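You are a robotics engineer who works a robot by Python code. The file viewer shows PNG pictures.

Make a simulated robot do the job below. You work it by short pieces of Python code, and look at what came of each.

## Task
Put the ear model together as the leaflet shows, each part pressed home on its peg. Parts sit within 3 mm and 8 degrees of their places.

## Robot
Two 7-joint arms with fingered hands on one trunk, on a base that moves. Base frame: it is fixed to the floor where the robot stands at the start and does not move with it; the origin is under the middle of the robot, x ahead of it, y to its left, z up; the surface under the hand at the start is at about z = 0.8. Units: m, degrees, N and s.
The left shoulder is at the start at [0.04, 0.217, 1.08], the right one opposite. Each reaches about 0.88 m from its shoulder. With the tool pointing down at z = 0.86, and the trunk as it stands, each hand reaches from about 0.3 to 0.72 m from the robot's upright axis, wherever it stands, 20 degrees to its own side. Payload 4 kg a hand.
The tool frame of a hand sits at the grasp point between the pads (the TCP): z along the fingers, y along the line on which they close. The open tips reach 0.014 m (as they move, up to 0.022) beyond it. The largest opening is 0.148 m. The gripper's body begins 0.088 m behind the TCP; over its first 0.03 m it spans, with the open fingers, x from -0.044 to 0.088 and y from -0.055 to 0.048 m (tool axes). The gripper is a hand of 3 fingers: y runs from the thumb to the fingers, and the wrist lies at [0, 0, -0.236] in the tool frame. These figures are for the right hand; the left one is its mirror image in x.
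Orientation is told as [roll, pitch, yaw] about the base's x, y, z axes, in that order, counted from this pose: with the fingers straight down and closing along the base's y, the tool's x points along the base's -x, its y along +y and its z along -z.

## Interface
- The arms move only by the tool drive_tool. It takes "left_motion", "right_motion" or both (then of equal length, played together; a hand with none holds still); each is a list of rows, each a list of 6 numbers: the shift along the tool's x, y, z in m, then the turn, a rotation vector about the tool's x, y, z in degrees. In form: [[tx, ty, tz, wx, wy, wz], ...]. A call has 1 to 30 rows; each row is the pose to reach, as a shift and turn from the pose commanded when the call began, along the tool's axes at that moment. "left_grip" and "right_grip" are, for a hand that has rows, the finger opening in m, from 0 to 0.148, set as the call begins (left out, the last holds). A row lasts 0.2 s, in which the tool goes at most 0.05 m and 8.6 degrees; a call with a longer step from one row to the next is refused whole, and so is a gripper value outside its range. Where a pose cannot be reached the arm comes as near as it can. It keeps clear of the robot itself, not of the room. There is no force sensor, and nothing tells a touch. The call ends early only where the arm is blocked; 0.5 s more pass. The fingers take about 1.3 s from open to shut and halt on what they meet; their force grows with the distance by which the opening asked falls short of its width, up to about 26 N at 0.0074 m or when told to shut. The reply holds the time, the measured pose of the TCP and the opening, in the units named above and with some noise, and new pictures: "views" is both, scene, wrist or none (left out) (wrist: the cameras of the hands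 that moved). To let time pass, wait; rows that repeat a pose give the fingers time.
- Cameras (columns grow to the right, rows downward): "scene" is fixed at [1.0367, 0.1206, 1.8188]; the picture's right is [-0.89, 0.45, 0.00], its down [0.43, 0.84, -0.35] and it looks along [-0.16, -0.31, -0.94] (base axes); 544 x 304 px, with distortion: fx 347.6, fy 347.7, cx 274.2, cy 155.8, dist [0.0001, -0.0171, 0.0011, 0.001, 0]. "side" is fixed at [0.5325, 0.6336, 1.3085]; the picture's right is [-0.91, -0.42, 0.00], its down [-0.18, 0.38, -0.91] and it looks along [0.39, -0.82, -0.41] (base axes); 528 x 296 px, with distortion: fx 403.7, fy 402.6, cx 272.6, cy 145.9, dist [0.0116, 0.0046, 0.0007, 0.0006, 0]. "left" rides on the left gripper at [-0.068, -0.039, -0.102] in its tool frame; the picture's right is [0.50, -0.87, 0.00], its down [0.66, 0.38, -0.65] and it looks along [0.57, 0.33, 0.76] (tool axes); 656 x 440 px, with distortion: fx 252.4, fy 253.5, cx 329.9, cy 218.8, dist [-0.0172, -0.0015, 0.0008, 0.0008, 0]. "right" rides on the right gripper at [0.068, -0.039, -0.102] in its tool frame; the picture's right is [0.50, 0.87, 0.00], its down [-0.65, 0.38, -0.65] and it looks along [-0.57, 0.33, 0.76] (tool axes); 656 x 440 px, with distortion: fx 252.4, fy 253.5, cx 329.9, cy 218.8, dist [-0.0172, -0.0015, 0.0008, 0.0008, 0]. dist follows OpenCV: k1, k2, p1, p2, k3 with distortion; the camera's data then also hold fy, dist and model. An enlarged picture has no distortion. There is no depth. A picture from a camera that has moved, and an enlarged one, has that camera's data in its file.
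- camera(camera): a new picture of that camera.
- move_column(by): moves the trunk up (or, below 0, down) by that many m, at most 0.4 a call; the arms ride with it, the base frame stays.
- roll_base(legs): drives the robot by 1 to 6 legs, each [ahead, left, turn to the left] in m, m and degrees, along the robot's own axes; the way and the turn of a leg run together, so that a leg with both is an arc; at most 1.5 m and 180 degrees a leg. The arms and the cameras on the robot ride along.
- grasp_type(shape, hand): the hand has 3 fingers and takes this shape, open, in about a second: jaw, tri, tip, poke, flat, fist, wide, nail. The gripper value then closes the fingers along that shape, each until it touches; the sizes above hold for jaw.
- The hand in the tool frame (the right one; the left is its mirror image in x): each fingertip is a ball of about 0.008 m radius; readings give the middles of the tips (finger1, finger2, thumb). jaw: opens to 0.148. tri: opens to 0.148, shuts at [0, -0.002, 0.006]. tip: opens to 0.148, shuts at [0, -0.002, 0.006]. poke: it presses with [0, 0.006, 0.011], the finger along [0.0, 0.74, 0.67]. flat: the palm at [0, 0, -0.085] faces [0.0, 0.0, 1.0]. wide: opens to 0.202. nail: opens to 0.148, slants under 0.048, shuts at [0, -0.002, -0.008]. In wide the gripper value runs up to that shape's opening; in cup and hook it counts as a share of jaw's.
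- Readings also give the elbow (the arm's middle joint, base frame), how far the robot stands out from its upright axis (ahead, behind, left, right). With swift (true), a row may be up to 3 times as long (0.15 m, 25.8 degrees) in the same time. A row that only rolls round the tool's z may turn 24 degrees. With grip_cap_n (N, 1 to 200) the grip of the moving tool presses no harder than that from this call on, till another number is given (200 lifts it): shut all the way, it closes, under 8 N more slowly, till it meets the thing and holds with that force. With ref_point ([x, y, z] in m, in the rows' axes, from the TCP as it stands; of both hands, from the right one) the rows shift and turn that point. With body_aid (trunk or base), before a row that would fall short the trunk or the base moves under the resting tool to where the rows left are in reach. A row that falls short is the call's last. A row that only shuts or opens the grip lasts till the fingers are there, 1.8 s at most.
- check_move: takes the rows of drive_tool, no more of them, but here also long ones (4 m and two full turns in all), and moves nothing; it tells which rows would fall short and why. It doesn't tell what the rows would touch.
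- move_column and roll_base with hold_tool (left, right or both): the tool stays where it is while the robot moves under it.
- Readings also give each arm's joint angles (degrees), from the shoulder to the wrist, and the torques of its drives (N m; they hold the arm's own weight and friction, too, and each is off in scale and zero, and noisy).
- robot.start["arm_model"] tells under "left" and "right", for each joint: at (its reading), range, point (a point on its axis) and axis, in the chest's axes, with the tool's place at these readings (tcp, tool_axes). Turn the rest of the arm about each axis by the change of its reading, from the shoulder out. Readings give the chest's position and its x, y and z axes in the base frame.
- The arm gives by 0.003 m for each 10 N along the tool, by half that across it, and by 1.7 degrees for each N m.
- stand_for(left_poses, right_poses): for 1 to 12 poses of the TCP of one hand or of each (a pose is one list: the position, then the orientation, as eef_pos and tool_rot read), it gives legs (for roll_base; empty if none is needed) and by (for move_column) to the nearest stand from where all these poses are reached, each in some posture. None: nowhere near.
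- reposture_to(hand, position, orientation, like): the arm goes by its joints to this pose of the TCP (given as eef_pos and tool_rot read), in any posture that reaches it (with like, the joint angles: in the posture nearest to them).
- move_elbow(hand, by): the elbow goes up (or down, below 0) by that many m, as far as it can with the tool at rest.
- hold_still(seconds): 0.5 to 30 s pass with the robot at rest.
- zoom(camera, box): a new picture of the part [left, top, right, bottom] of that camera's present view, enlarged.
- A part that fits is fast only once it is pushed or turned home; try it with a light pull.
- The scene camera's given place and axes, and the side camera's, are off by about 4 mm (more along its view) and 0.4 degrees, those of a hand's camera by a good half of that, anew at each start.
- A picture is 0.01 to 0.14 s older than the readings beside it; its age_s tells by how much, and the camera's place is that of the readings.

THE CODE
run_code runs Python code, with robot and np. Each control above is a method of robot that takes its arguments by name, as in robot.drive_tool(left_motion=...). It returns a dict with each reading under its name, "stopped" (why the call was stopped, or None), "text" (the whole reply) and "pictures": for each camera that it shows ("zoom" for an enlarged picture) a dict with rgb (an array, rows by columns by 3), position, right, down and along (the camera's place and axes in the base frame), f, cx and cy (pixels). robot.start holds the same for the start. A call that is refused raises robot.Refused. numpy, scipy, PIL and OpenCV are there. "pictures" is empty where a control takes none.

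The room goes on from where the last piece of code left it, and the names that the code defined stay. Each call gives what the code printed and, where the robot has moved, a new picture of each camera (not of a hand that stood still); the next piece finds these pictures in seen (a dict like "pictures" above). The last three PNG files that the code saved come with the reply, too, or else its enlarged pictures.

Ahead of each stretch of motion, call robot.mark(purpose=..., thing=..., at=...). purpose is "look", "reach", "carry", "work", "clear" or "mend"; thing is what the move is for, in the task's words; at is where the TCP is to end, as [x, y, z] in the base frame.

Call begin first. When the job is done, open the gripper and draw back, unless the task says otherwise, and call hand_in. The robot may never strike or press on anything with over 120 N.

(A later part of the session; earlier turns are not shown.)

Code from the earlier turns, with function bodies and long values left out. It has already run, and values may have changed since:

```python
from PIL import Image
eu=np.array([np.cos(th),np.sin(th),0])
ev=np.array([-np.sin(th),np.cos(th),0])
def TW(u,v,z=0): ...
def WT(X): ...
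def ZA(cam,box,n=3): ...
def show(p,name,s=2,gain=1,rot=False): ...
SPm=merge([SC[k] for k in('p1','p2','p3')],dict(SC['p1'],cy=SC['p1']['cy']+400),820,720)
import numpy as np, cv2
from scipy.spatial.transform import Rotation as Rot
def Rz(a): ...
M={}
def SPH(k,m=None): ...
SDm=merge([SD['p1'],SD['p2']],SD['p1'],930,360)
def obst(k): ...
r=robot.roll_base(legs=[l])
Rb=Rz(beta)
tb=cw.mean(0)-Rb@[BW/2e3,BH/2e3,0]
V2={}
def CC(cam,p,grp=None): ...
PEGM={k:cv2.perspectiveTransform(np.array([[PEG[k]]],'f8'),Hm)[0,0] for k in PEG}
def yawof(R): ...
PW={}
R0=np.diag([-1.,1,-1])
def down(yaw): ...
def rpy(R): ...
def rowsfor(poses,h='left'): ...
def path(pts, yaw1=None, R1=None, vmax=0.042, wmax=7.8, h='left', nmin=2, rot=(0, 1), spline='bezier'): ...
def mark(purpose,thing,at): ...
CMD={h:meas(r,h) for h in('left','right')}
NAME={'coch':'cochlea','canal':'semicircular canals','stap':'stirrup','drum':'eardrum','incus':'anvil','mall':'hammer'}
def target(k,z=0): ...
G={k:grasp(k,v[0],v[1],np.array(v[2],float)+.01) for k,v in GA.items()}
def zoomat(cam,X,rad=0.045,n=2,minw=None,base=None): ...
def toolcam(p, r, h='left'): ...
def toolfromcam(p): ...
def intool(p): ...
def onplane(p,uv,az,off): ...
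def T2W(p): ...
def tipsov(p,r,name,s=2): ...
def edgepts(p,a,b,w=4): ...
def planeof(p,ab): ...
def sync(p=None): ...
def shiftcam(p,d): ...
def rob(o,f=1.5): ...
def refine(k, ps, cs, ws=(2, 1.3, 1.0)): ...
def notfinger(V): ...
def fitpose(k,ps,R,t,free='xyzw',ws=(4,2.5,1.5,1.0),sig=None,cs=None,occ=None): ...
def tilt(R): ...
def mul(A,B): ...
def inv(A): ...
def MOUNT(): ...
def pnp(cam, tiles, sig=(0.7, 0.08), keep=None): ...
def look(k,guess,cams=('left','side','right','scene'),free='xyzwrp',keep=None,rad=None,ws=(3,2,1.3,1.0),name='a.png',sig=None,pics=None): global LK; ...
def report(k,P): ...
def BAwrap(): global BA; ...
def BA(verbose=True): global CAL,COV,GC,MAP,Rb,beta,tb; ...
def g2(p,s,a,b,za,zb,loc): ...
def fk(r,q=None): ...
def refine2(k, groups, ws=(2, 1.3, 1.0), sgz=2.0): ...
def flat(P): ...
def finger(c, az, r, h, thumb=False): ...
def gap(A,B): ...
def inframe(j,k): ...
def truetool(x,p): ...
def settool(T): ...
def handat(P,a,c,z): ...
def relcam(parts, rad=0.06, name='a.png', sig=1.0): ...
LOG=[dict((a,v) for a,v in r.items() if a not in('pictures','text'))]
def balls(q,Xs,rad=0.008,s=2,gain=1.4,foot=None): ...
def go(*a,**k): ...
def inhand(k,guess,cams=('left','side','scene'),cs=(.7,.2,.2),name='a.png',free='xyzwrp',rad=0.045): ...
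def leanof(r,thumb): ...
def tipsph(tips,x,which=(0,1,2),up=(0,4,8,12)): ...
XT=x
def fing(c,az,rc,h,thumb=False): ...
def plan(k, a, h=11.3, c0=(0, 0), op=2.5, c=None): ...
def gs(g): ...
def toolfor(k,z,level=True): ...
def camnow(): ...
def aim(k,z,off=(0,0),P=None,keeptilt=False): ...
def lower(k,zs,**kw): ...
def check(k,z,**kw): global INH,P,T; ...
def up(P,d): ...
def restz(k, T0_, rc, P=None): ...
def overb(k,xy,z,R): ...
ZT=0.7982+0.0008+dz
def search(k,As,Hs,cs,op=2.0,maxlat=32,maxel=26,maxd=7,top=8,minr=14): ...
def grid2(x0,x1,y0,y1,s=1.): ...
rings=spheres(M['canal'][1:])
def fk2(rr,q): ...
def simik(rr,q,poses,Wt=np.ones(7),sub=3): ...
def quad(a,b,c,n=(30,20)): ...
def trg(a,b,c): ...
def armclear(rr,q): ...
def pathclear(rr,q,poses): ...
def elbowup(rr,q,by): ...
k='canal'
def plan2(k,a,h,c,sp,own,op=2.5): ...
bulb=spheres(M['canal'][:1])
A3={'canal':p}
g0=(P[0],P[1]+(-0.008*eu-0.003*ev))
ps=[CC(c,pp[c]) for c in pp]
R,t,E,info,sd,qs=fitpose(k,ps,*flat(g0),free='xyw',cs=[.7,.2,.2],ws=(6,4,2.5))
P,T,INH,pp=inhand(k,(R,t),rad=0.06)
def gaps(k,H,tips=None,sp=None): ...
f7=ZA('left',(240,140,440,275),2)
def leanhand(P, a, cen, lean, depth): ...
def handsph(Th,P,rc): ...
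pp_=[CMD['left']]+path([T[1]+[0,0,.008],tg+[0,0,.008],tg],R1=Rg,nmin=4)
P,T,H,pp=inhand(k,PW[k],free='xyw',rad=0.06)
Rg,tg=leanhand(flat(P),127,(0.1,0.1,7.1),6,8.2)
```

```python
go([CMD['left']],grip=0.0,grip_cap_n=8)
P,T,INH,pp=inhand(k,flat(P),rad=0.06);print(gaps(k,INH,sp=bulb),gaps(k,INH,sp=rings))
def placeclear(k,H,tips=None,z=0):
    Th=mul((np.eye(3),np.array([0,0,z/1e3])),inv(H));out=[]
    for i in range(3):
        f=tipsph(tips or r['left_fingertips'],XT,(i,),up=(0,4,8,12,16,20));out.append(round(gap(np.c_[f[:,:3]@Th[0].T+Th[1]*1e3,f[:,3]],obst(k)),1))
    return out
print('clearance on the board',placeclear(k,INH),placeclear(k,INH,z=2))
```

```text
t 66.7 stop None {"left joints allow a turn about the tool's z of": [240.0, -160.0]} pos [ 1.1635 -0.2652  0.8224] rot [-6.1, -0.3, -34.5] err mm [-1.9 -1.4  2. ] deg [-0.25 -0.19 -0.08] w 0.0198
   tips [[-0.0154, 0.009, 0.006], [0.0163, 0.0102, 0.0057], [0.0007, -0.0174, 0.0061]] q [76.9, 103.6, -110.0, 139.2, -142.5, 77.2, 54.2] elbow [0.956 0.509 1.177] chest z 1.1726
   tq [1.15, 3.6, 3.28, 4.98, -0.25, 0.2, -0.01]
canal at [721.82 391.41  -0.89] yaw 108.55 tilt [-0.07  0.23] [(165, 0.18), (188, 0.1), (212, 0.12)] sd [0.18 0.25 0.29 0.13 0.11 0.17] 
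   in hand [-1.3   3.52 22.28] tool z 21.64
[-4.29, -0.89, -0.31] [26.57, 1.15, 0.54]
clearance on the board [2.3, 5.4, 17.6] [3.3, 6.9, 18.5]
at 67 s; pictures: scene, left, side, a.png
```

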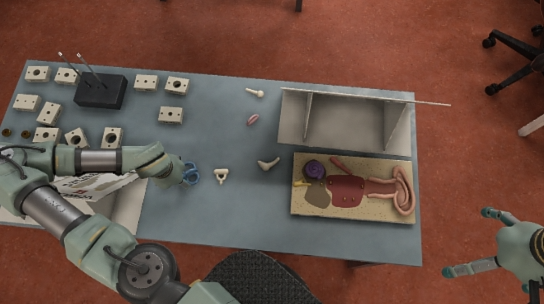

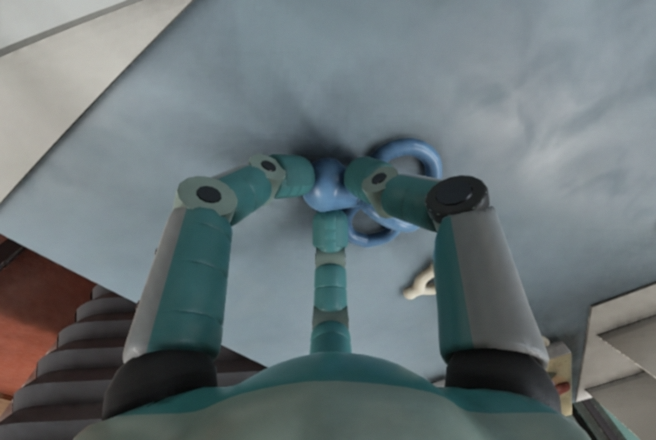

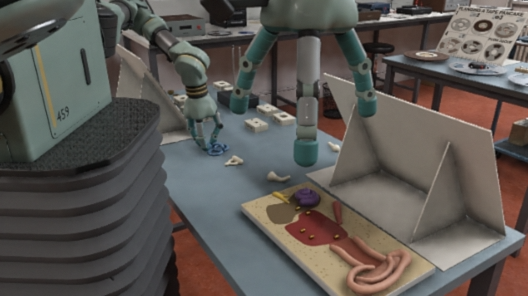

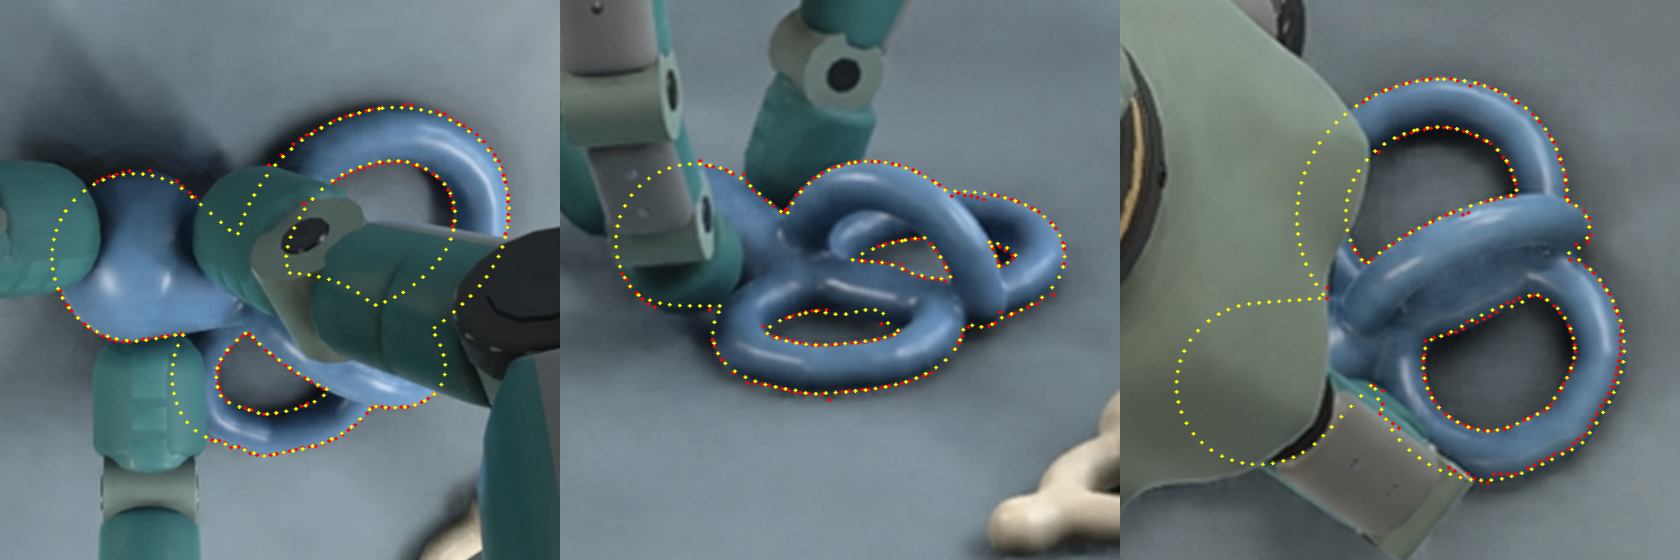

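```python
settool(T);H0=INH
mark('carry',NAME[k],mul(target(k),inv(INH))[1])
go([up(CMD['left'],d) for d in(3,9,15)])
P,T,INH,pp=inhand(k,mul(up(T,15),INH),rad=0.06);print('slip',(INH[1]-H0[1])*1e3,np.degrees(Rot.from_matrix(INH[0]@H0[0].T).as_rotvec()));print(gaps(k,INH,sp=bulb),gaps(k,INH,sp=rings))
```

```text
cmd<- [-1.6  -0.16  0.12] [-0.16 -0.11 -0.06]
t 67.9 stop None {"left joints allow a turn about the tool's z of": [240.0, -160.0]} pos [ 1.164  -0.2643  0.8359] rot [-6.0, -0.3, -34.5] err mm [ 0.2 -0.3  0.4] deg [-0.01 -0.14 -0.02] w 0.0203
   tips [[-0.0154, 0.0085, 0.0054], [0.0157, 0.0089, 0.0058], [-0.0002, -0.015, 0.0045]] q [77.1, 105.2, -106.8, 140.4, -140.5, 80.0, 51.5] elbow [0.955 0.516 1.18 ] chest z 1.1726
   tq [1.45, 4.29, 3.56, 5.28, -0.24, 0.2, 0.0]
canal at [722.91 393.42  14.63] yaw 111.45 tilt [ 6.22 -5.39] [(189, 0.13), (186, 0.14), (200, 0.17)] sd [0.18 0.25 0.28 0.12 0.1  0.15] 
   in hand [-1.47  4.72 22.1 ] tool z 37.1
slip [-0.1678  1.1995 -0.1795] [-8.2979 -1.5221 -2.5198]
[-4.3, -1.93, -1.3] [26.56, 1.33, 3.66]
at 68 s; pictures: scene, left, side, a.png
```

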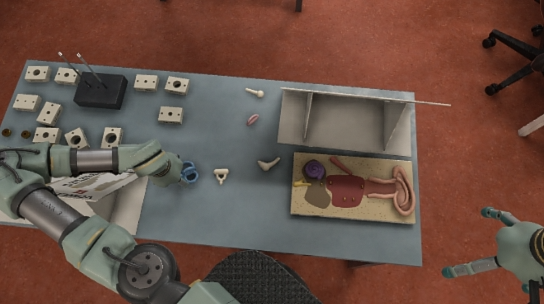

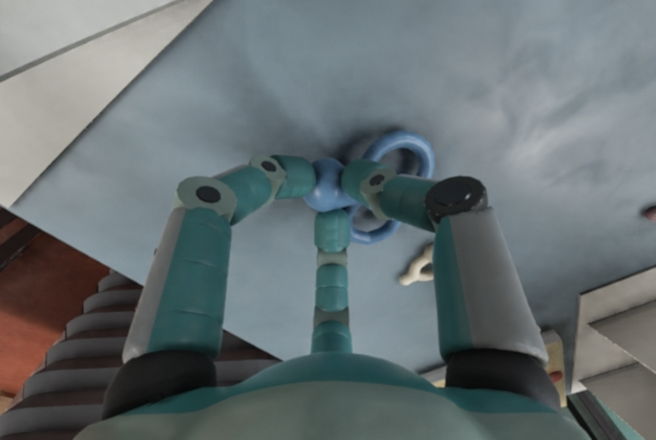

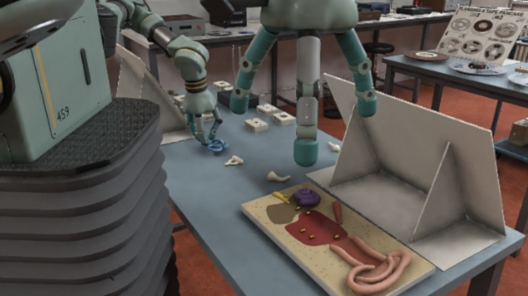

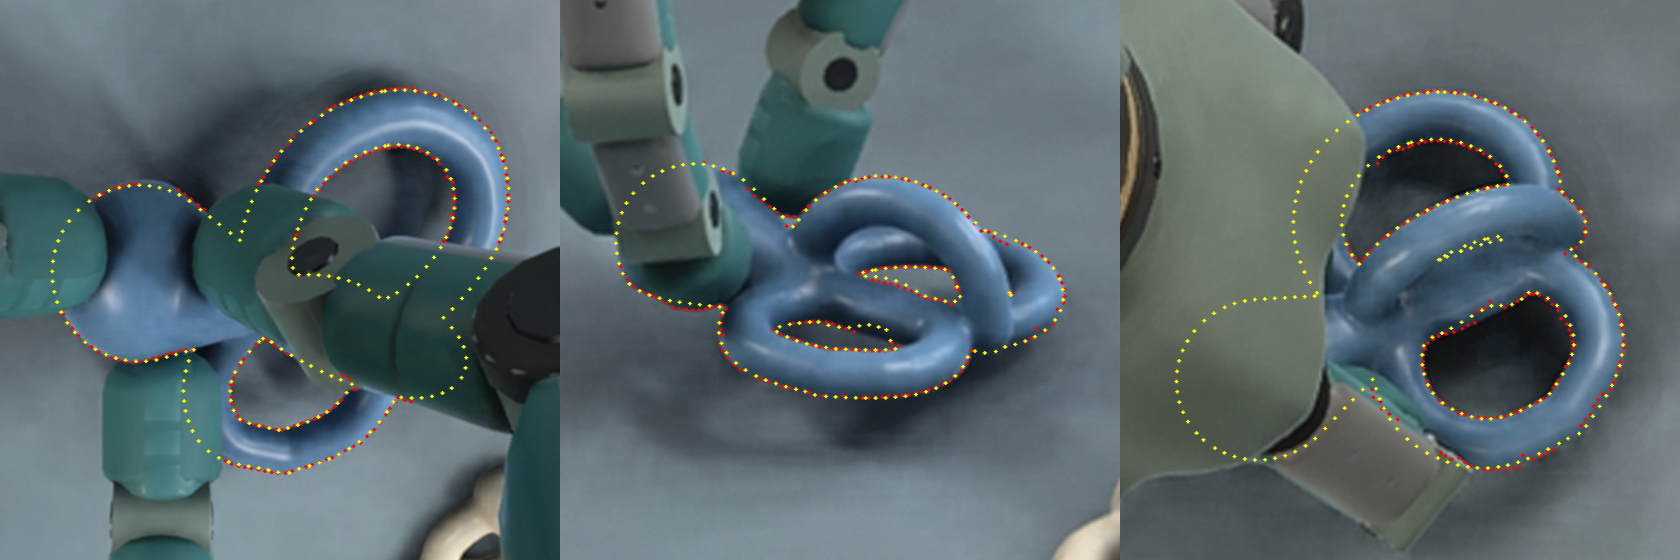

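```python
H1=INH;P,T,INH,pp=inhand(k,P,rad=0.06);print('change at rest',(INH[1]-H1[1])*1e3,np.degrees(Rot.from_matrix(INH[0]@H1[0].T).as_rotvec()))
print('clearance on the board',placeclear(k,INH),placeclear(k,INH,z=2))
settool(T);H1=INH
Rg,tg=mul((Rz(35.),TW(0.50,0.45,ZT+0.022)),inv(INH));print(rpy(Rg))
pp_=path([CMD['left'][1]+[0,0,.015]+0.04*ev-0.02*eu,TW(0.60,0.47,tg[2]+0.003),tg],R1=Rg,wmax=8.2);q=pathclear(r,r['left_joint angles'],pp_);print(len(pp_))
def partlow(k,poses,H,others):
    out=[]
    for Th in poses:
        Pp=mul(Th,H);s=SPH(k);s=np.c_[s[:,:3]@Pp[0].T+Pp[1]*1e3,s[:,3]]
        f=tipsph(r['left_fingertips'],XT);s=np.vstack([s,np.c_[f[:,:3]@Th[0].T+Th[1]*1e3,f[:,3]]])
        out.append([gap(s,np.c_[SPH(j)[:,:3]@Pj[0].T+Pj[1]*1e3,SPH(j)[:,3]]) for j,Pj in others.items()]+[(s[:,2]-s[:,3]).min()-ZT*1e3])
    print('   least gaps',dict(zip(list(others)+['table'],np.round(np.min(out,0),1).tolist())))
partlow(k,pp_,INH,{j:PW[j] for j in('stap','incus')})
c=robot.check_move(left_motion=rowsfor(pp_));print(c['text'])
```

```text
canal at [722.93 393.38  14.61] yaw 111.38 tilt [ 6.25 -5.4 ] [(192, 0.14), (187, 0.14), (209, 0.15)] sd [0.18 0.25 0.28 0.12 0.1  0.14] 
   in hand [-1.5   4.69 22.09] tool z 37.07
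change at rest [-0.0311 -0.0299 -0.0116] [-0.0236  0.0272  0.068 ]
clearance on the board [2.3, 5.1, 18.1] [3.3, 6.5, 19.2]
   cmd<- [1.13 0.18 0.43] [ 0.04 -0.06 -0.05]
[ -14.2054    0.7225 -110.6995]
   clearance mm {'upper': 33, 'elbow': 35, 'fore': 39, 'wrist': 51, 'cam': 67, 'fingers': 24} end q [  78.   69. -106.  150. -149.   82.   20.] elbow [0.809 0.352 1.13 ]
12
   least gaps {'stap': 15.3, 'incus': 101.6, 'table': 6.9}
left hand would fall short: row 3, 4, 5, 6, 7, 8, 9, 10, 11, 12 (row 3: joint 4 at its end (1 is at the shoulder); short by 0.023 m and 7.0 degrees; the last pose is in reach with the trunk moved by 0.1 m; with body_aid the robot looks for a place from which the rows are in reach)
left fingertips at the last pose, as now bent (base frame): [[1.013, -0.111, 0.836], [1.022, -0.082, 0.835], [0.996, -0.089, 0.842]]
at 68 s; pictures: scene, side, a.png
```

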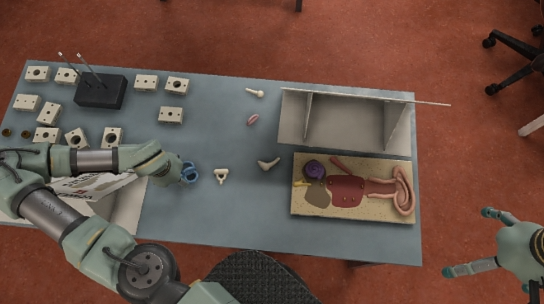

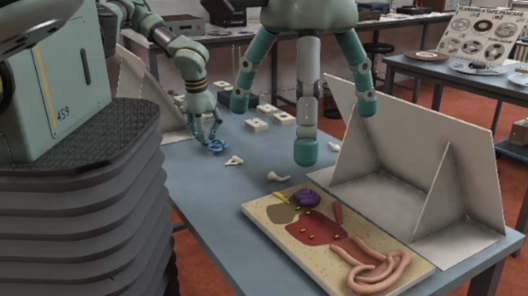

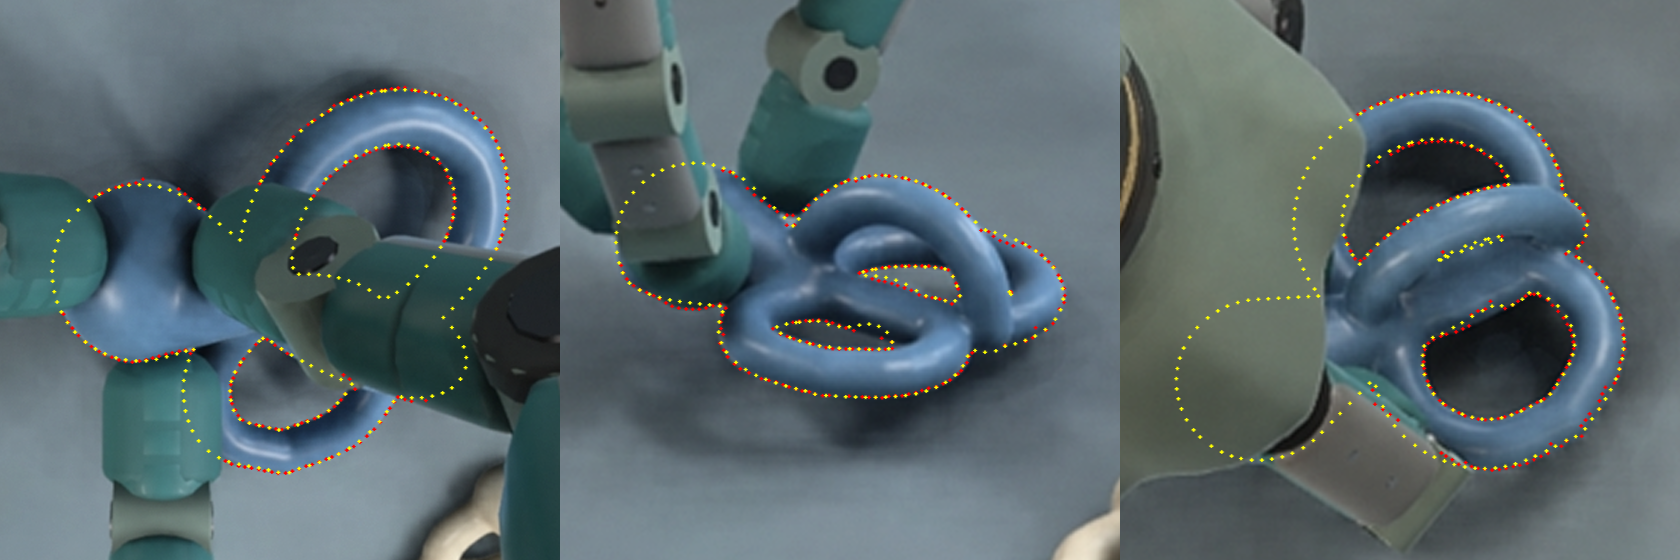

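```python
Rg,tg=mul(target(k,12),inv(INH));print(rpy(Rg),WT(tg))
t0_=CMD['left'][1]
pp_=path([t0_+[0,0,.04]-0.03*ev-0.02*eu,TW(0.60,0.31,0.87),TW(0.40,0.42,0.885),tg+[0,0,.04]+0.015*ev,tg],R1=Rg,wmax=7.5,rot=(0.02,0.9));q=pathclear(r,r['left_joint angles'],pp_);print(len(pp_),simik(r,r['left_joint angles'],pp_)[:,3].max())
PL={'coch':target('coch')}
partlow(k,pp_,INH,{**{j:PW[j] for j in('stap','incus')},**PL,'nerve':(Rb,tb)})
print(np.round([np.r_[WT(mul(x,INH)[1])] for x in pp_],3).tolist())
c=robot.check_move(left_motion=rowsfor(pp_));print(c['text'])
```

```text
[ -14.2078    0.7189 -177.0434] [0.2916 0.3679 0.8538]
   clearance mm {'upper': 39, 'elbow': 34, 'fore': 50, 'wrist': 54, 'cam': 71, 'fingers': 24} end q [  84.   35.  -99.   98. -109.   83.  -72.] elbow [0.596 0.304 1.138]
25 139.99822201968877
   least gaps {'stap': 21.8, 'incus': 41.0, 'coch': 5.8, 'nerve': 13.2, 'table': 8.2}
[[0.721, 0.391, 0.816], [0.714, 0.384, 0.824], [0.699, 0.375, 0.832], [0.681, 0.368, 0.838], [0.661, 0.364, 0.842], [0.641, 0.361, 0.844], [0.621, 0.36, 0.847], [0.601, 0.36, 0.849], [0.581, 0.361, 0.85], [0.56, 0.362, 0.852], [0.54, 0.364, 0.853], [0.52, 0.366, 0.854], [0.499, 0.369, 0.855], [0.479, 0.371, 0.856], [0.458, 0.374, 0.857], [0.438, 0.376, 0.858], [0.417, 0.378, 0.858], [0.397, 0.38, 0.858], [0.376, 0.381, 0.858], [0.355, 0.382, 0.857], [0.334, 0.382, 0.855], [0.314, 0.38, 0.852], [0.297, 0.374, 0.844], [0.29, 0.369, 0.835], [0.29, 0.368, 0.831]]
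every row is in reach
left fingertips at the last pose, as now bent (base frame): [[0.775, -0.061, 0.846], [0.806, -0.058, 0.845], [0.789, -0.037, 0.852]]
at 68 s; pictures: scene, side
```

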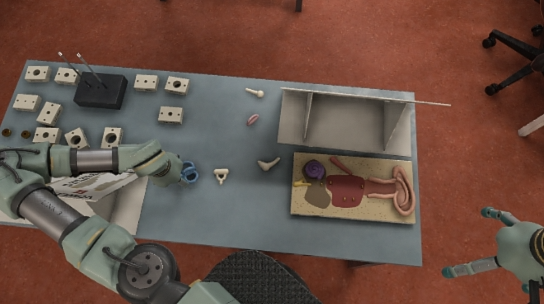

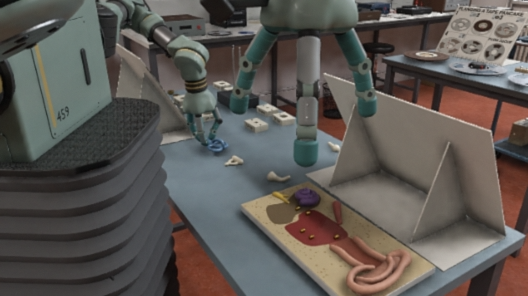

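```python
H1=INH
go(pp_)
P,Cm=look(k,mul(camnow(),INH),keep='k1');T=mul(Cm,inv(MOUNT()));INH=mul(inv(T),P);print('in hand',INH[1]*1e3,'slip',(INH[1]-H1[1])*1e3,np.degrees(Rot.from_matrix(INH[0]@H1[0].T).as_rotvec()))
print('clearance on the board',placeclear(k,INH),placeclear(k,INH,z=2))
```

```text
t 74.3 stop None {"left joints allow a turn about the tool's z of": [100.0, -270.0]} pos [ 0.7897 -0.0526  0.8527] rot [-14.0, 0.5, -176.8] err mm [-1.1 -1.4 -1.1] deg [-0.22  0.21  0.24] w 0.0193
   tips [[-0.0154, 0.0085, 0.0054], [0.0158, 0.009, 0.0044], [-0.0002, -0.015, 0.0045]] q [86.4, 35.4, -100.1, 99.9, -108.0, 81.6, -70.0] elbow [0.597 0.307 1.143] chest z 1.1668
   tq [18.19, 1.37, 5.04, 3.65, 0.06, 0.11, -0.03]
   pnp left [12, 9, 18] [-0.88 -0.18 -0.58  0.01  0.05 -0.03] rms 0.58
   pnp side [97] [ 0.01  0.02  0.03  0.   -0.    0.  ] rms 0.27
   pnp right [75] [-0.36  1.22  1.4   0.03 -0.05  0.02] rms 0.27
   pnp scene [91] [ 0.03  0.14  0.03  0.   -0.   -0.  ] rms 0.3
canal off target (board mm) [-0.25 -2.15 10.05] yaw -0.09 tilt [-2.67 -2.06]
    [(177, 0.15), (212, 0.26), (130, 0.25), (273, 0.19)] sd [0.1  0.1  0.17 0.11 0.14 0.15]
in hand [-1.1286  5.5902 23.2925] slip [0.3707 0.8977 1.2021] [-3.1428  0.3927  0.2751]
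clearance on the board [2.6, 6.4, 19.0] [3.6, 7.9, 20.3]
at 74 s; pictures: scene, left, side, a.png
```

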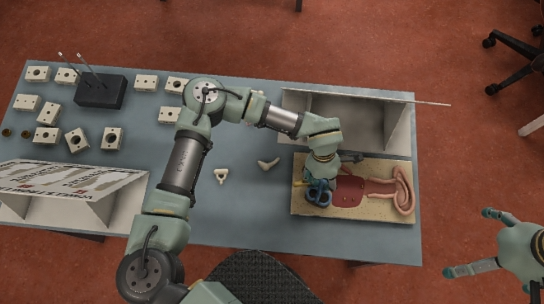

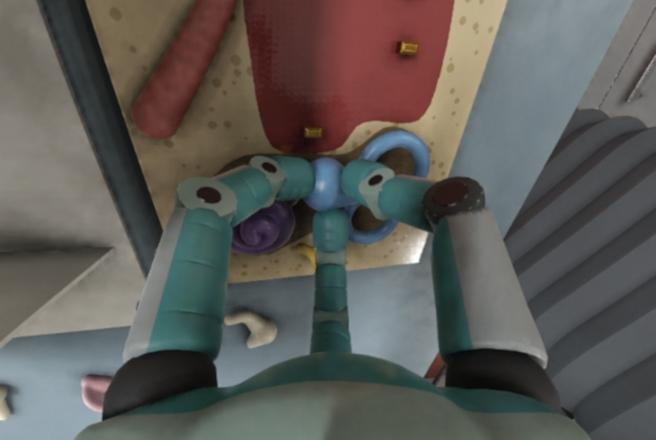

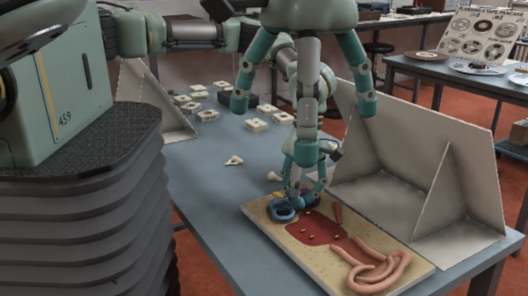

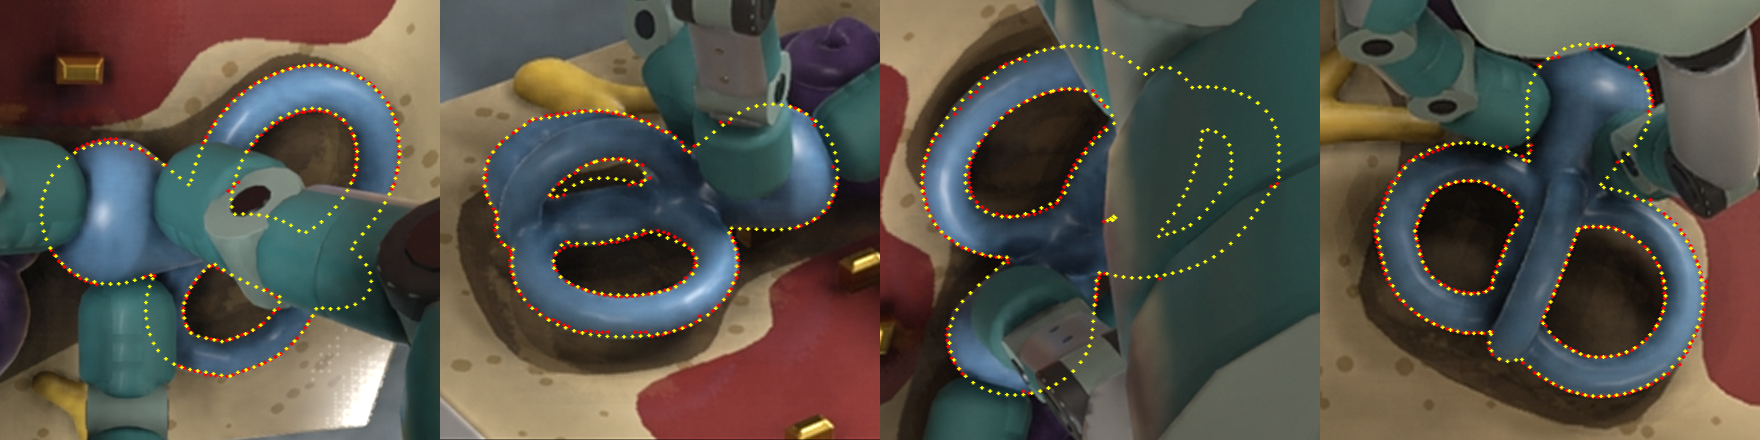

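```python
settool(T)
mark('work',NAME[k],aim(k,0)[1])
pp_=lower(k,[9.5,8.5,6,4,2,0.3]);pathclear(r,r['left_joint angles'],pp_)
go(pp_)
H=check(k,1.5,ws=(4,2.5,1.5,1),keep='k2')
```

```text
cmd<- [-1.7  -1.05 -0.57] [-0.24  0.12  0.26]
   clearance mm {'upper': 147, 'elbow': 71, 'fore': 54, 'wrist': 52, 'cam': 127, 'fingers': 109} end q [  84.   36.  -99.   98. -106.   79.  -73.] elbow [0.605 0.303 1.128]
t 76.0 stop None {"left joints allow a turn about the tool's z of": [100.0, -280.0]} pos [ 0.791  -0.0522  0.844 ] rot [-17.6, 0.8, -176.8] err mm [ 0.4 -0.3  0.6] deg [ 0.27 -0.37 -0.13] w 0.02
   tips [[-0.0154, 0.0085, 0.0054], [0.0158, 0.009, 0.0044], [-0.0002, -0.015, 0.0045]] q [83.9, 36.8, -98.6, 98.8, -105.5, 79.5, -72.7] elbow [0.607 0.305 1.129] chest z 1.1668
   tq [17.34, 0.5, 4.83, 3.86, 0.18, 0.26, 0.0]
   pnp left [11, 10, 17] [-0.43 -0.68 -0.13  0.06 -0.07  0.05] rms 0.65
   pnp side [98] [ 0.01  0.02  0.01  0.   -0.    0.  ] rms 0.23
   pnp right [74] [-0.47  1.41  1.51  0.05 -0.04  0.02] rms 0.22
   pnp scene [98] [ 0.04  0.16  0.02  0.   -0.   -0.  ] rms 0.28
canal off target (board mm) [-0.07  0.04  1.46] yaw -0.58 tilt [-1.22  0.81]
    [(181, 0.19), (207, 0.21), (142, 0.19), (269, 0.17)] sd [0.09 0.09 0.16 0.11 0.13 0.14]
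   in hand [-1.91  5.39 23.09] change [-0.78 -0.2  -0.2 ] tool-cmd (board) [0.6  0.21 0.91] tool z 25.12
at 76 s; pictures: scene, left, side, a.png
```

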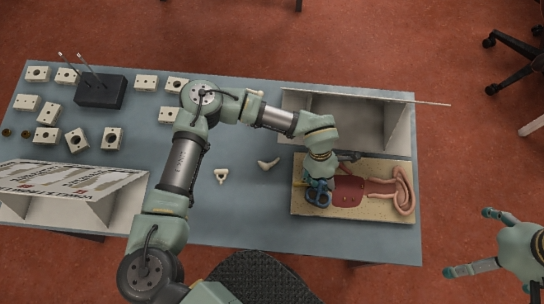

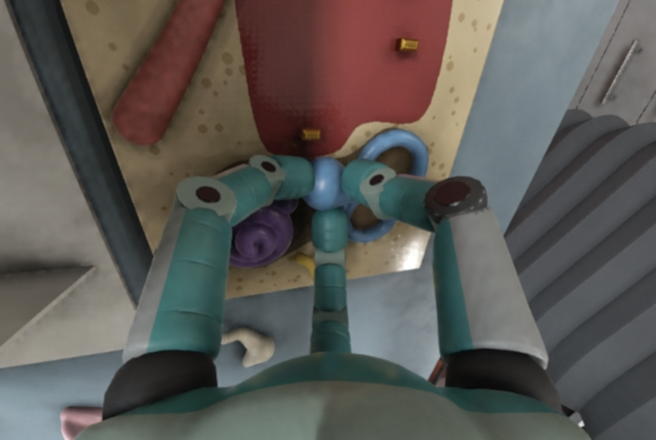

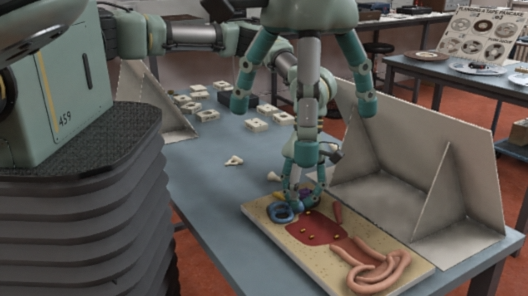

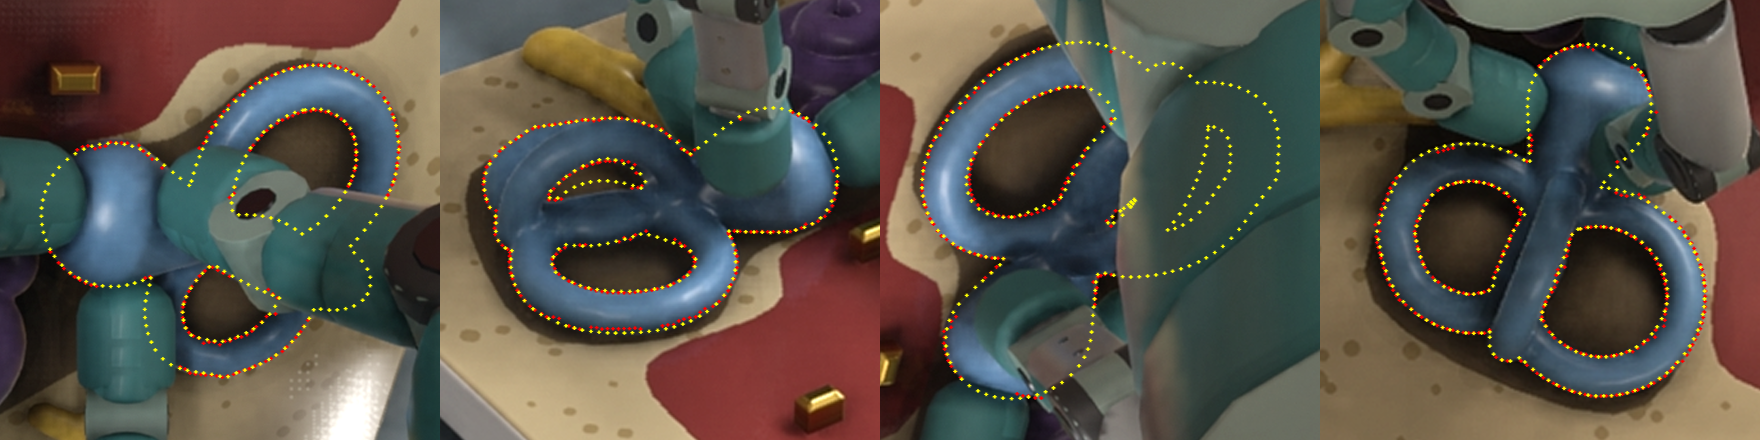

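```python
def presspoint(k,Rp,lim=3,rc=9.8):
    best=min(((np.ptp(restz(k,overb(k,(x,y),0,Rp),rc))+0.05*np.hypot(x,y),x,y) for x in np.arange(-lim,lim+.1,.5) for y in np.arange(-lim,lim+.1,.5)))
    xy=np.array(best[1:]);zs=restz(k,overb(k,xy,0,Rp),rc);print('   press at',xy,zs);return xy,float(zs.mean())
def handgap(poses,rc,parts):
    out={}
    for j,Pj in parts.items(): out[j]=round(min(gap(np.vstack(handsph(Th,Pj,rc)),SPH(j)) for Th in poses),1)
    print('   hand gaps',out)
settool(T);Rp=down(yawof(T[0]@R0));xy,zc=presspoint(k,Rp)
pp_=[CMD['left']]+path([CMD['left'][1]+[0,0,.008],overb(k,xy,zc+3,Rp)[1]],R1=Rp,vmax=0.015,nmin=3)
handgap(pp_,25.5,{'coch':target('coch'),'canal':target('canal')});handgap([overb(k,xy,zc,Rp)],9.8,{'coch':target('coch'),'canal':target('canal')})
go(pp_,grip=0.029)
P,Cm=look(k,target(k),ws=(2.5,1.5,1),name='b.png',keep='k3');T=mul(Cm,inv(MOUNT()));settool(T)
D=mul(inv(target(k)),P)
if np.abs(D[1]).max()<0.002 and abs(yawof(D[0]))<4:
    go([CMD['left']]+[overb(k,xy,zc+d,Rp) for d in(0,-2.5,-5,-7,-7)],grip=0.0,grip_cap_n=200)
    H=check(k,0,ws=(2.5,1.5,1))
```

```text
cmd<- [ 0.62 -0.13  0.91] [ 0.27 -0.3  -0.19]
   press at [0. 0.] [35.6356 35.5603 35.612 ]
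   hand gaps {'coch': 1.9, 'canal': 0.7}
   hand gaps {'coch': 13.1, 'canal': -0.0}
t 78.1 stop None {"left joints allow a turn about the tool's z of": [120.0, -260.0]} pos [ 0.7892 -0.0509  0.8566] rot [0.2, -0.2, -176.7] err mm [-0.3 -0.5 -1.2] deg [-0.21  0.19  0.17] w 0.0308
   tips [[-0.0184, 0.0105, 0.0062], [0.0196, 0.0107, 0.0064], [-0.0002, -0.0231, 0.0044]] q [92.2, 28.4, -106.8, 103.7, -118.5, 88.5, -59.5] elbow [0.555 0.308 1.174] chest z 1.1668
   tq [19.12, 0.33, 4.69, 3.24, -0.2, 0.26, 0.05]
   pnp left [11, 10, 25] [-0.04  0.01  0.54 -0.09  0.01  0.12] rms 0.39
   pnp side [97] [ 0.    0.03  0.04  0.   -0.    0.  ] rms 0.26
   pnp right [73] [-0.58  1.36  1.48  0.05 -0.04  0.03] rms 0.24
   pnp scene [84] [ 0.05  0.15  0.05  0.   -0.    0.  ] rms 0.32
canal off target (board mm) [ 0.05  0.18 -0.39] yaw -0.18 tilt [ 0.09 -0.28]
    [(207, 0.21), (205, 0.21), (140, 0.19), (254, 0.15)] sd [0.09 0.1  0.16 0.11 0.14 0.14]
   cmd<- [-0.12 -0.04 -1.11] [-0.34  0.11  0.1 ]
t 80.7 stop None {"left joints allow a turn about the tool's z of": [120.0, -260.0]} pos [ 0.79   -0.0502  0.8546] rot [0.0, 0.1, -176.7] err mm [0.5 0.2 6.8] deg [ 0.01 -0.1   0.17] w 0.0
   tips [[-0.0048, 0.0028, 0.0061], [0.0053, 0.0027, 0.0056], [0.0, -0.0058, 0.0045]] q [91.7, 28.3, -106.6, 103.0, -118.0, 88.2, -60.1] elbow [0.553 0.309 1.168] chest z 1.1658
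   tq [12.07, -0.56, 1.67, 2.28, -0.47, -0.51, -0.06]
   pnp left [13, 11, 19] [ 0.09 -0.33 -0.56 -0.01 -0.02  0.1 ] rms 0.45
   pnp side [98] [-0.05 -0.01  0.    0.    0.    0.  ] rms 0.25
   pnp right [73] [-0.4  -0.02  0.71  0.07  0.04 -0.02] rms 0.21
   pnp scene [87] [ 0.05  0.16  0.06  0.   -0.   -0.  ] rms 0.32
canal off target (board mm) [-0.29  0.03 -0.17] yaw -0.43 tilt [-0.06 -0.29]
    [(181, 0.17), (205, 0.2), (151, 0.19), (254, 0.15)] sd [0.1  0.1  0.16 0.11 0.14 0.15]
   in hand [-0.51  0.81 36.13] change [ 0.62 -4.78 12.83] tool-cmd (board) [-0.35  0.89  7.36] tool z 35.96
at 81 s; pictures: scene, left, side, b.png, a.png
```

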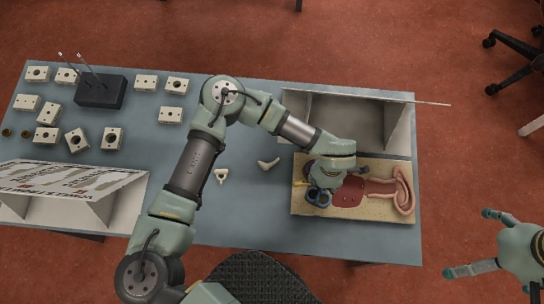

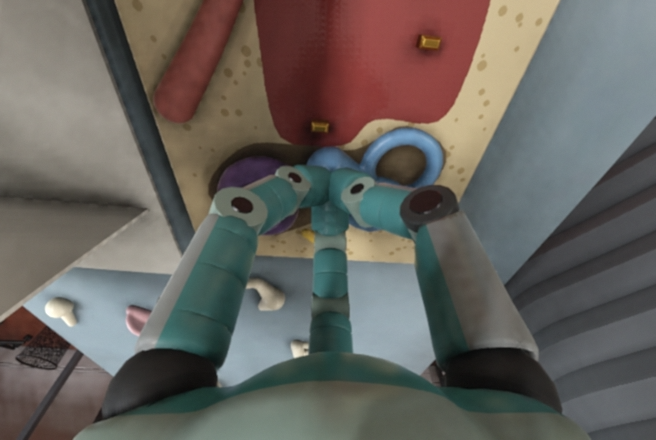

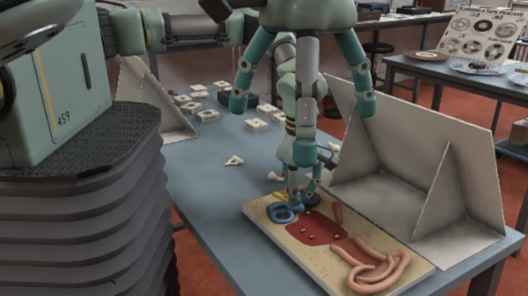

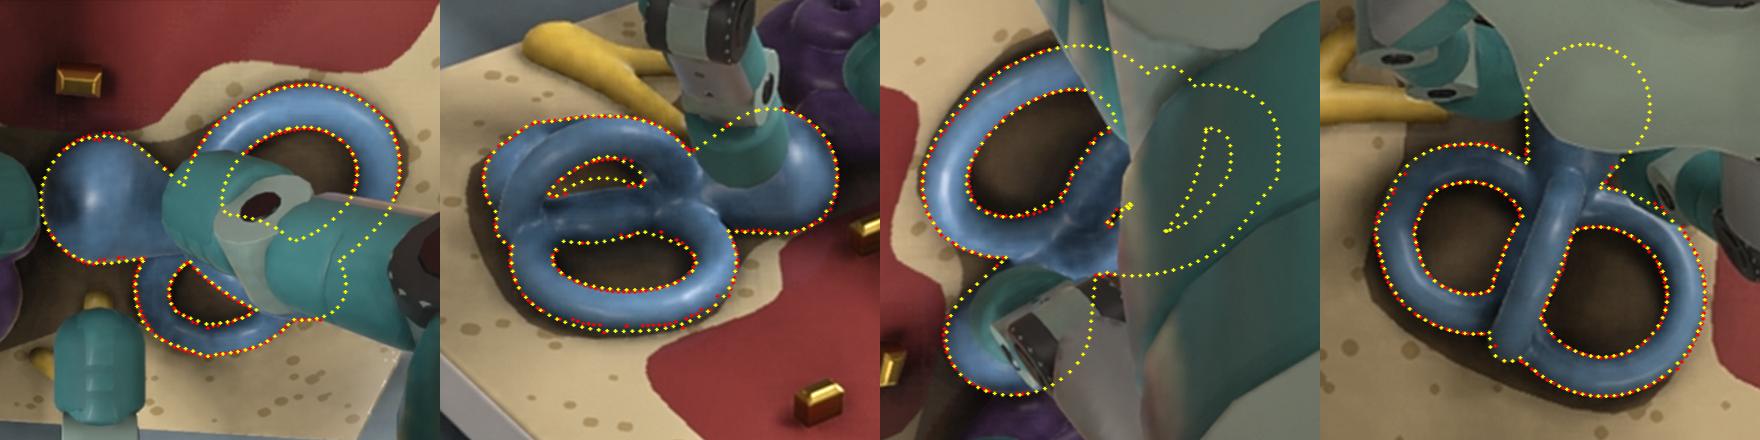

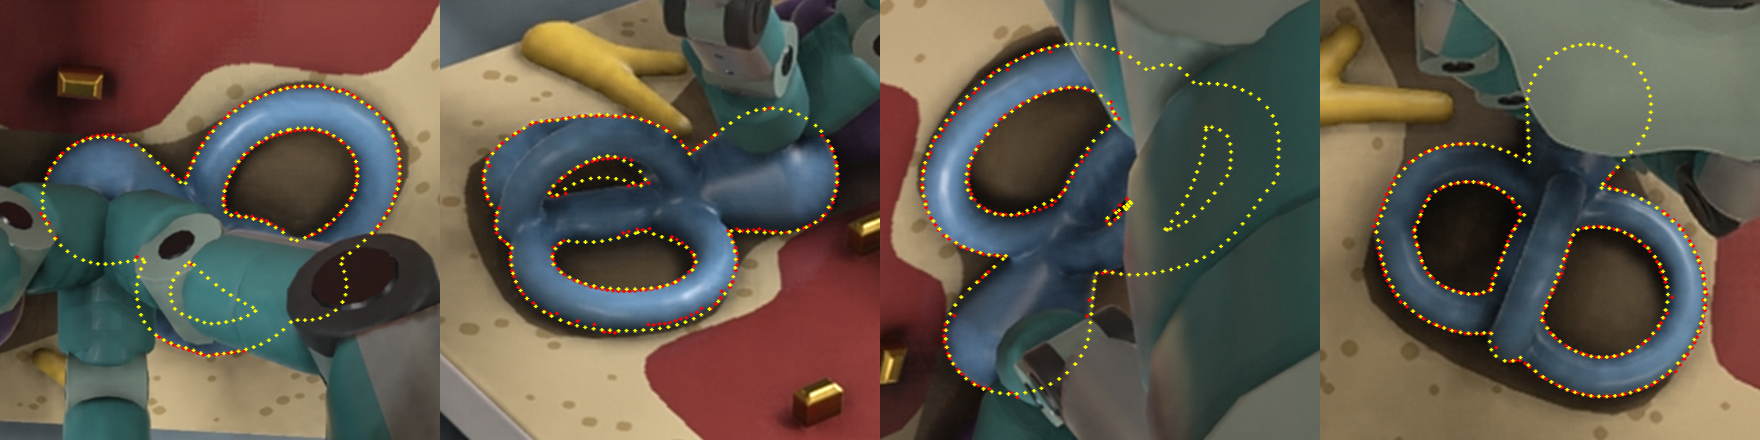

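```python
TG={j:PEGM[j]+[0.08,-0.2] for j in PEGM};PL['canal']=target('canal');PL['coch']=target('coch')
RF=7.9;k='stap';ob=obst(k)
for a in(180,184,186,188,190,192,196):
    g=plan(k,a,10.5,c0=(-13,0));rr=g['r'][0]
    print(f"a={a} c={np.round(g['c'],1)} r={rr:.1f} lat={g['lat']} el={g['el']}",[(z,[round(gap(fing(g['c'],a+120*i,rr+o,10.5+z,i==0),ob),1) for o in(0,3) for i in(1,2)]) for z in(0,2,3.5)])
```

```text
a=180 c=[-13.2  -0.3] r=34.6 lat=[1, -14, 14] el=[29, 17, 17] [(0, [6.4, -4.7, 4.9, -6.5]), (2, [7.0, -3.2, 5.4, -4.7]), (3.5, [7.5, -2.0, 5.9, -3.3])]
a=184 c=[-13.   -0.9] r=34.5 lat=[12, -10, 17] el=[29, 17, 17] [(0, [4.3, -4.0, 2.6, -5.9]), (2, [5.0, -2.6, 3.2, -4.2]), (3.5, [5.6, -1.4, 3.8, -2.9])]
a=186 c=[-12.8  -1.1] r=34.3 lat=[17, -7, 18] el=[29, 17, 17] [(0, [3.3, -3.6, 1.5, -5.6]), (2, [4.0, -2.3, 2.1, -3.9]), (3.5, [4.5, -1.1, 2.7, -2.6])]
a=188 c=[-12.5  -1.3] r=34.1 lat=[23, -4, 19] el=[29, 17, 17] [(0, [2.3, -3.2, 0.4, -5.2]), (2, [3.0, -1.8, 1.1, -3.6]), (3.5, [3.6, -0.7, 1.7, -2.3])]
a=190 c=[-12.1  -1.5] r=33.8 lat=[28, -1, 20] el=[29, 17, 17] [(0, [1.3, -2.7, -0.7, -4.7]), (2, [2.1, -1.5, 0.0, -3.2]), (3.5, [2.7, -0.4, 0.7, -2.0])]
a=192 c=[-11.6  -1.5] r=33.5 lat=[34, 2, 21] el=[29, 17, 17] [(0, [0.4, -2.3, -1.7, -4.3]), (2, [1.3, -1.0, -0.9, -2.8]), (3.5, [1.9, 0.0, -0.2, -1.6])]
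a=196 c=[-10.5  -1.4] r=32.5 lat=[46, 10, 22] el=[29, 17, 17] [(0, [-0.9, -1.3, -3.2, -3.2]), (2, [-0.0, -0.1, -2.4, -1.9]), (3.5, [0.6, 0.9, -1.6, -0.8])]
at 81 s; pictures: none, as the robot has not moved
```

```python
aG=186;g=plan(k,aG,10.3,c0=(-13,0));G[k]=g
def hand_stap(P): return leanhand(P,aG,(*g['c'],10.25),-1.5,0)
Rg,tg=hand_stap(PW[k]);print(rpy(Rg),WT(tg),[round(f[0,2],1) for f in handsph((Rg,tg),PW[k],34.3)])
t0_=CMD['left'][1]
pp_=path([t0_+[0,0,0.07],TW(0.50,0.36,0.88),tg+[0,0,0.06],tg+[0,0,0.026]],R1=Rg,rot=(0.1,1));print(len(pp_));pathclear(r,r['left_joint angles'],pp_+[(Rg,tg)]);handgap(pp_[2:],38,{**PL,'incus':PW['incus'],'stap':PW['stap']});handgap(pp_[2:],10,PL)
print(np.round([(x[1]-t0_)*1e3 for x in pp_[:4]],1))
print(robot.check_move(left_motion=rowsfor(pp_+[(Rg,tg)]))['text'])
```

```text
[  1.5      0.     159.8487] [0.5936 0.3664 0.8155] [np.float64(10.7), np.float64(10.7), np.float64(9.4)]
11
   clearance mm {'upper': 57, 'elbow': 83, 'fore': 90, 'wrist': 112, 'cam': 153, 'fingers': 95} end q [  98.   77. -127.  133. -134.   81.  -95.] elbow [0.848 0.378 1.164]
   hand gaps {'coch': 22.0, 'canal': 27.6, 'incus': 47.3, 'stap': 17.9}
   hand gaps {'coch': 35.2, 'canal': 43.2}
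[[  0.9  -0.6   7.7]
 [ 12.9  -8.9  25.1]
 [ 43.4 -29.7  36.6]
 [ 75.5 -51.3  39.8]]
every row is in reach
left fingertips at the last pose, as now bent (base frame): [[1.039, -0.217, 0.809], [1.048, -0.22, 0.809], [1.046, -0.21, 0.809]]
at 81 s; pictures: scene, side
```

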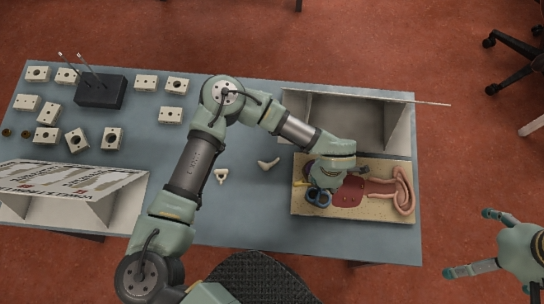

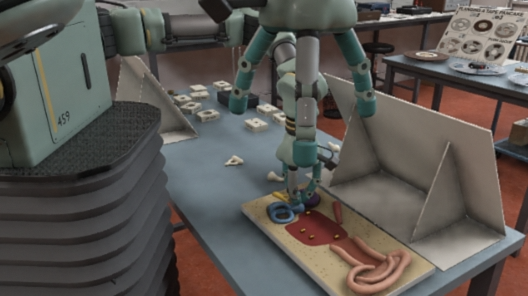

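```python
mark('reach',NAME[k],tg)
go(pp_,grip=0.055)
T,p=relcam([k],rad=0.045);settool(T);A3['stap']=p
vv=[CC('scene',SPm),CC('side',SDm),CC('left',V2['l_stap'],'L2'),CC('left',p),CC('side',zoomat('side',PW[k][1],0.04,3))]
Pq,im=refine2(k,[[*PW[k],vv,[.3,.3,.4,1.,.3]]],sgz=1.5);Image.fromarray(im).save('b.png');print([np.round(h['c'],1).tolist() for h in M[k]])
PW[k]=Pq[0];T,p=relcam([k],rad=0.045);settool(T)
for j in PL:
    look(j,target(j),cams=('side','right','scene'),ws=(2,1.3,1),name='c.png')
```

```text
t 83.4 stop None {"left joints allow a turn about the tool's z of": [80.0, -270.0]} pos [ 1.0441 -0.2153  0.84  ] rot [1.2, -0.2, 159.9] err mm [-0.1  0.2 -1.5] deg [0.35 0.08 0.05] w 0.0555
   tips [[-0.0314, 0.018, 0.0056], [0.0303, 0.016, 0.0064], [-0.0004, -0.0362, 0.0057]] q [100.6, 78.9, -123.5, 136.0, -132.3, 86.5, -98.4] elbow [0.861 0.386 1.168] chest z 1.167
   tq [7.9, -1.49, 3.72, 4.24, -0.18, 0.28, -0.02]
   camera shift [ 1.27  0.25  0.31 -0.01]
   cmd<- [ 1.31  0.28 -1.03] [ 0.26 -0.04  0.08]
stap [([1.0394, -0.2276, 0.7989], -116.06)] line 0.33 [0.06, 0.05, 0.07, 0.03, 0.04] cam [0.38 0.38 0.16 1.15 0.36]
[[[-0.3, 14.6, 5.8, 8.5], [-0.2, -15.1, 5.8, 8.5]], [[-2.8, 12.3, 4.0, 4.8], [-16.3, 10.8, 4.1, 4.5], [-23.0, 6.2, 4.2, 4.5], [-27.8, -0.2, 4.2, 4.7]], [[-2.7, -12.5, 5.4, 4.7], [-15.9, -11.3, 4.2, 4.4], [-23.2, -6.5, 4.2, 4.4], [-27.9, 0.1, 5.3, 4.7]], [[-27.8, -0.2, 3.6, 5.0], [-36.3, -0.2, 4.2, 5.3]]]
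   camera shift [1.14 0.33 0.33 0.  ]
   cmd<- [-0.12  0.09  0.01] [0.   0.   0.01]
   pnp side [106] [ 0.02  0.02 -0.    0.   -0.    0.  ] rms 0.23
   pnp right [76] [-0.51  0.35  0.88  0.01 -0.04 -0.03] rms 0.19
   pnp scene [112] [ 0.03  0.18 -0.02  0.01 -0.    0.  ] rms 0.25
coch off target (board mm) [-0.08 -0.01  0.05] yaw -0.76 tilt [0.16 0.01]
    [(79, 0.13), (73, 0.23), (131, 0.07)] sd [0.1  0.16 0.18 0.37 0.28 0.32]
   pnp side [107] [ 0.02  0.02 -0.    0.   -0.01  0.  ] rms 0.25
   pnp right [76] [-0.44  0.27  0.87  0.   -0.05 -0.03] rms 0.22
   pnp scene [111] [ 0.03  0.18  0.    0.01 -0.    0.  ] rms 0.3
canal off target (board mm) [-0.01 -0.01 -0.09] yaw -0.3 tilt [-0.13 -0.31]
    [(224, 0.21), (176, 0.17), (301, 0.15)] sd [0.1  0.14 0.18 0.11 0.13 0.17]
at 83 s; pictures: scene, left, side, b.png, a.png, c.png
```

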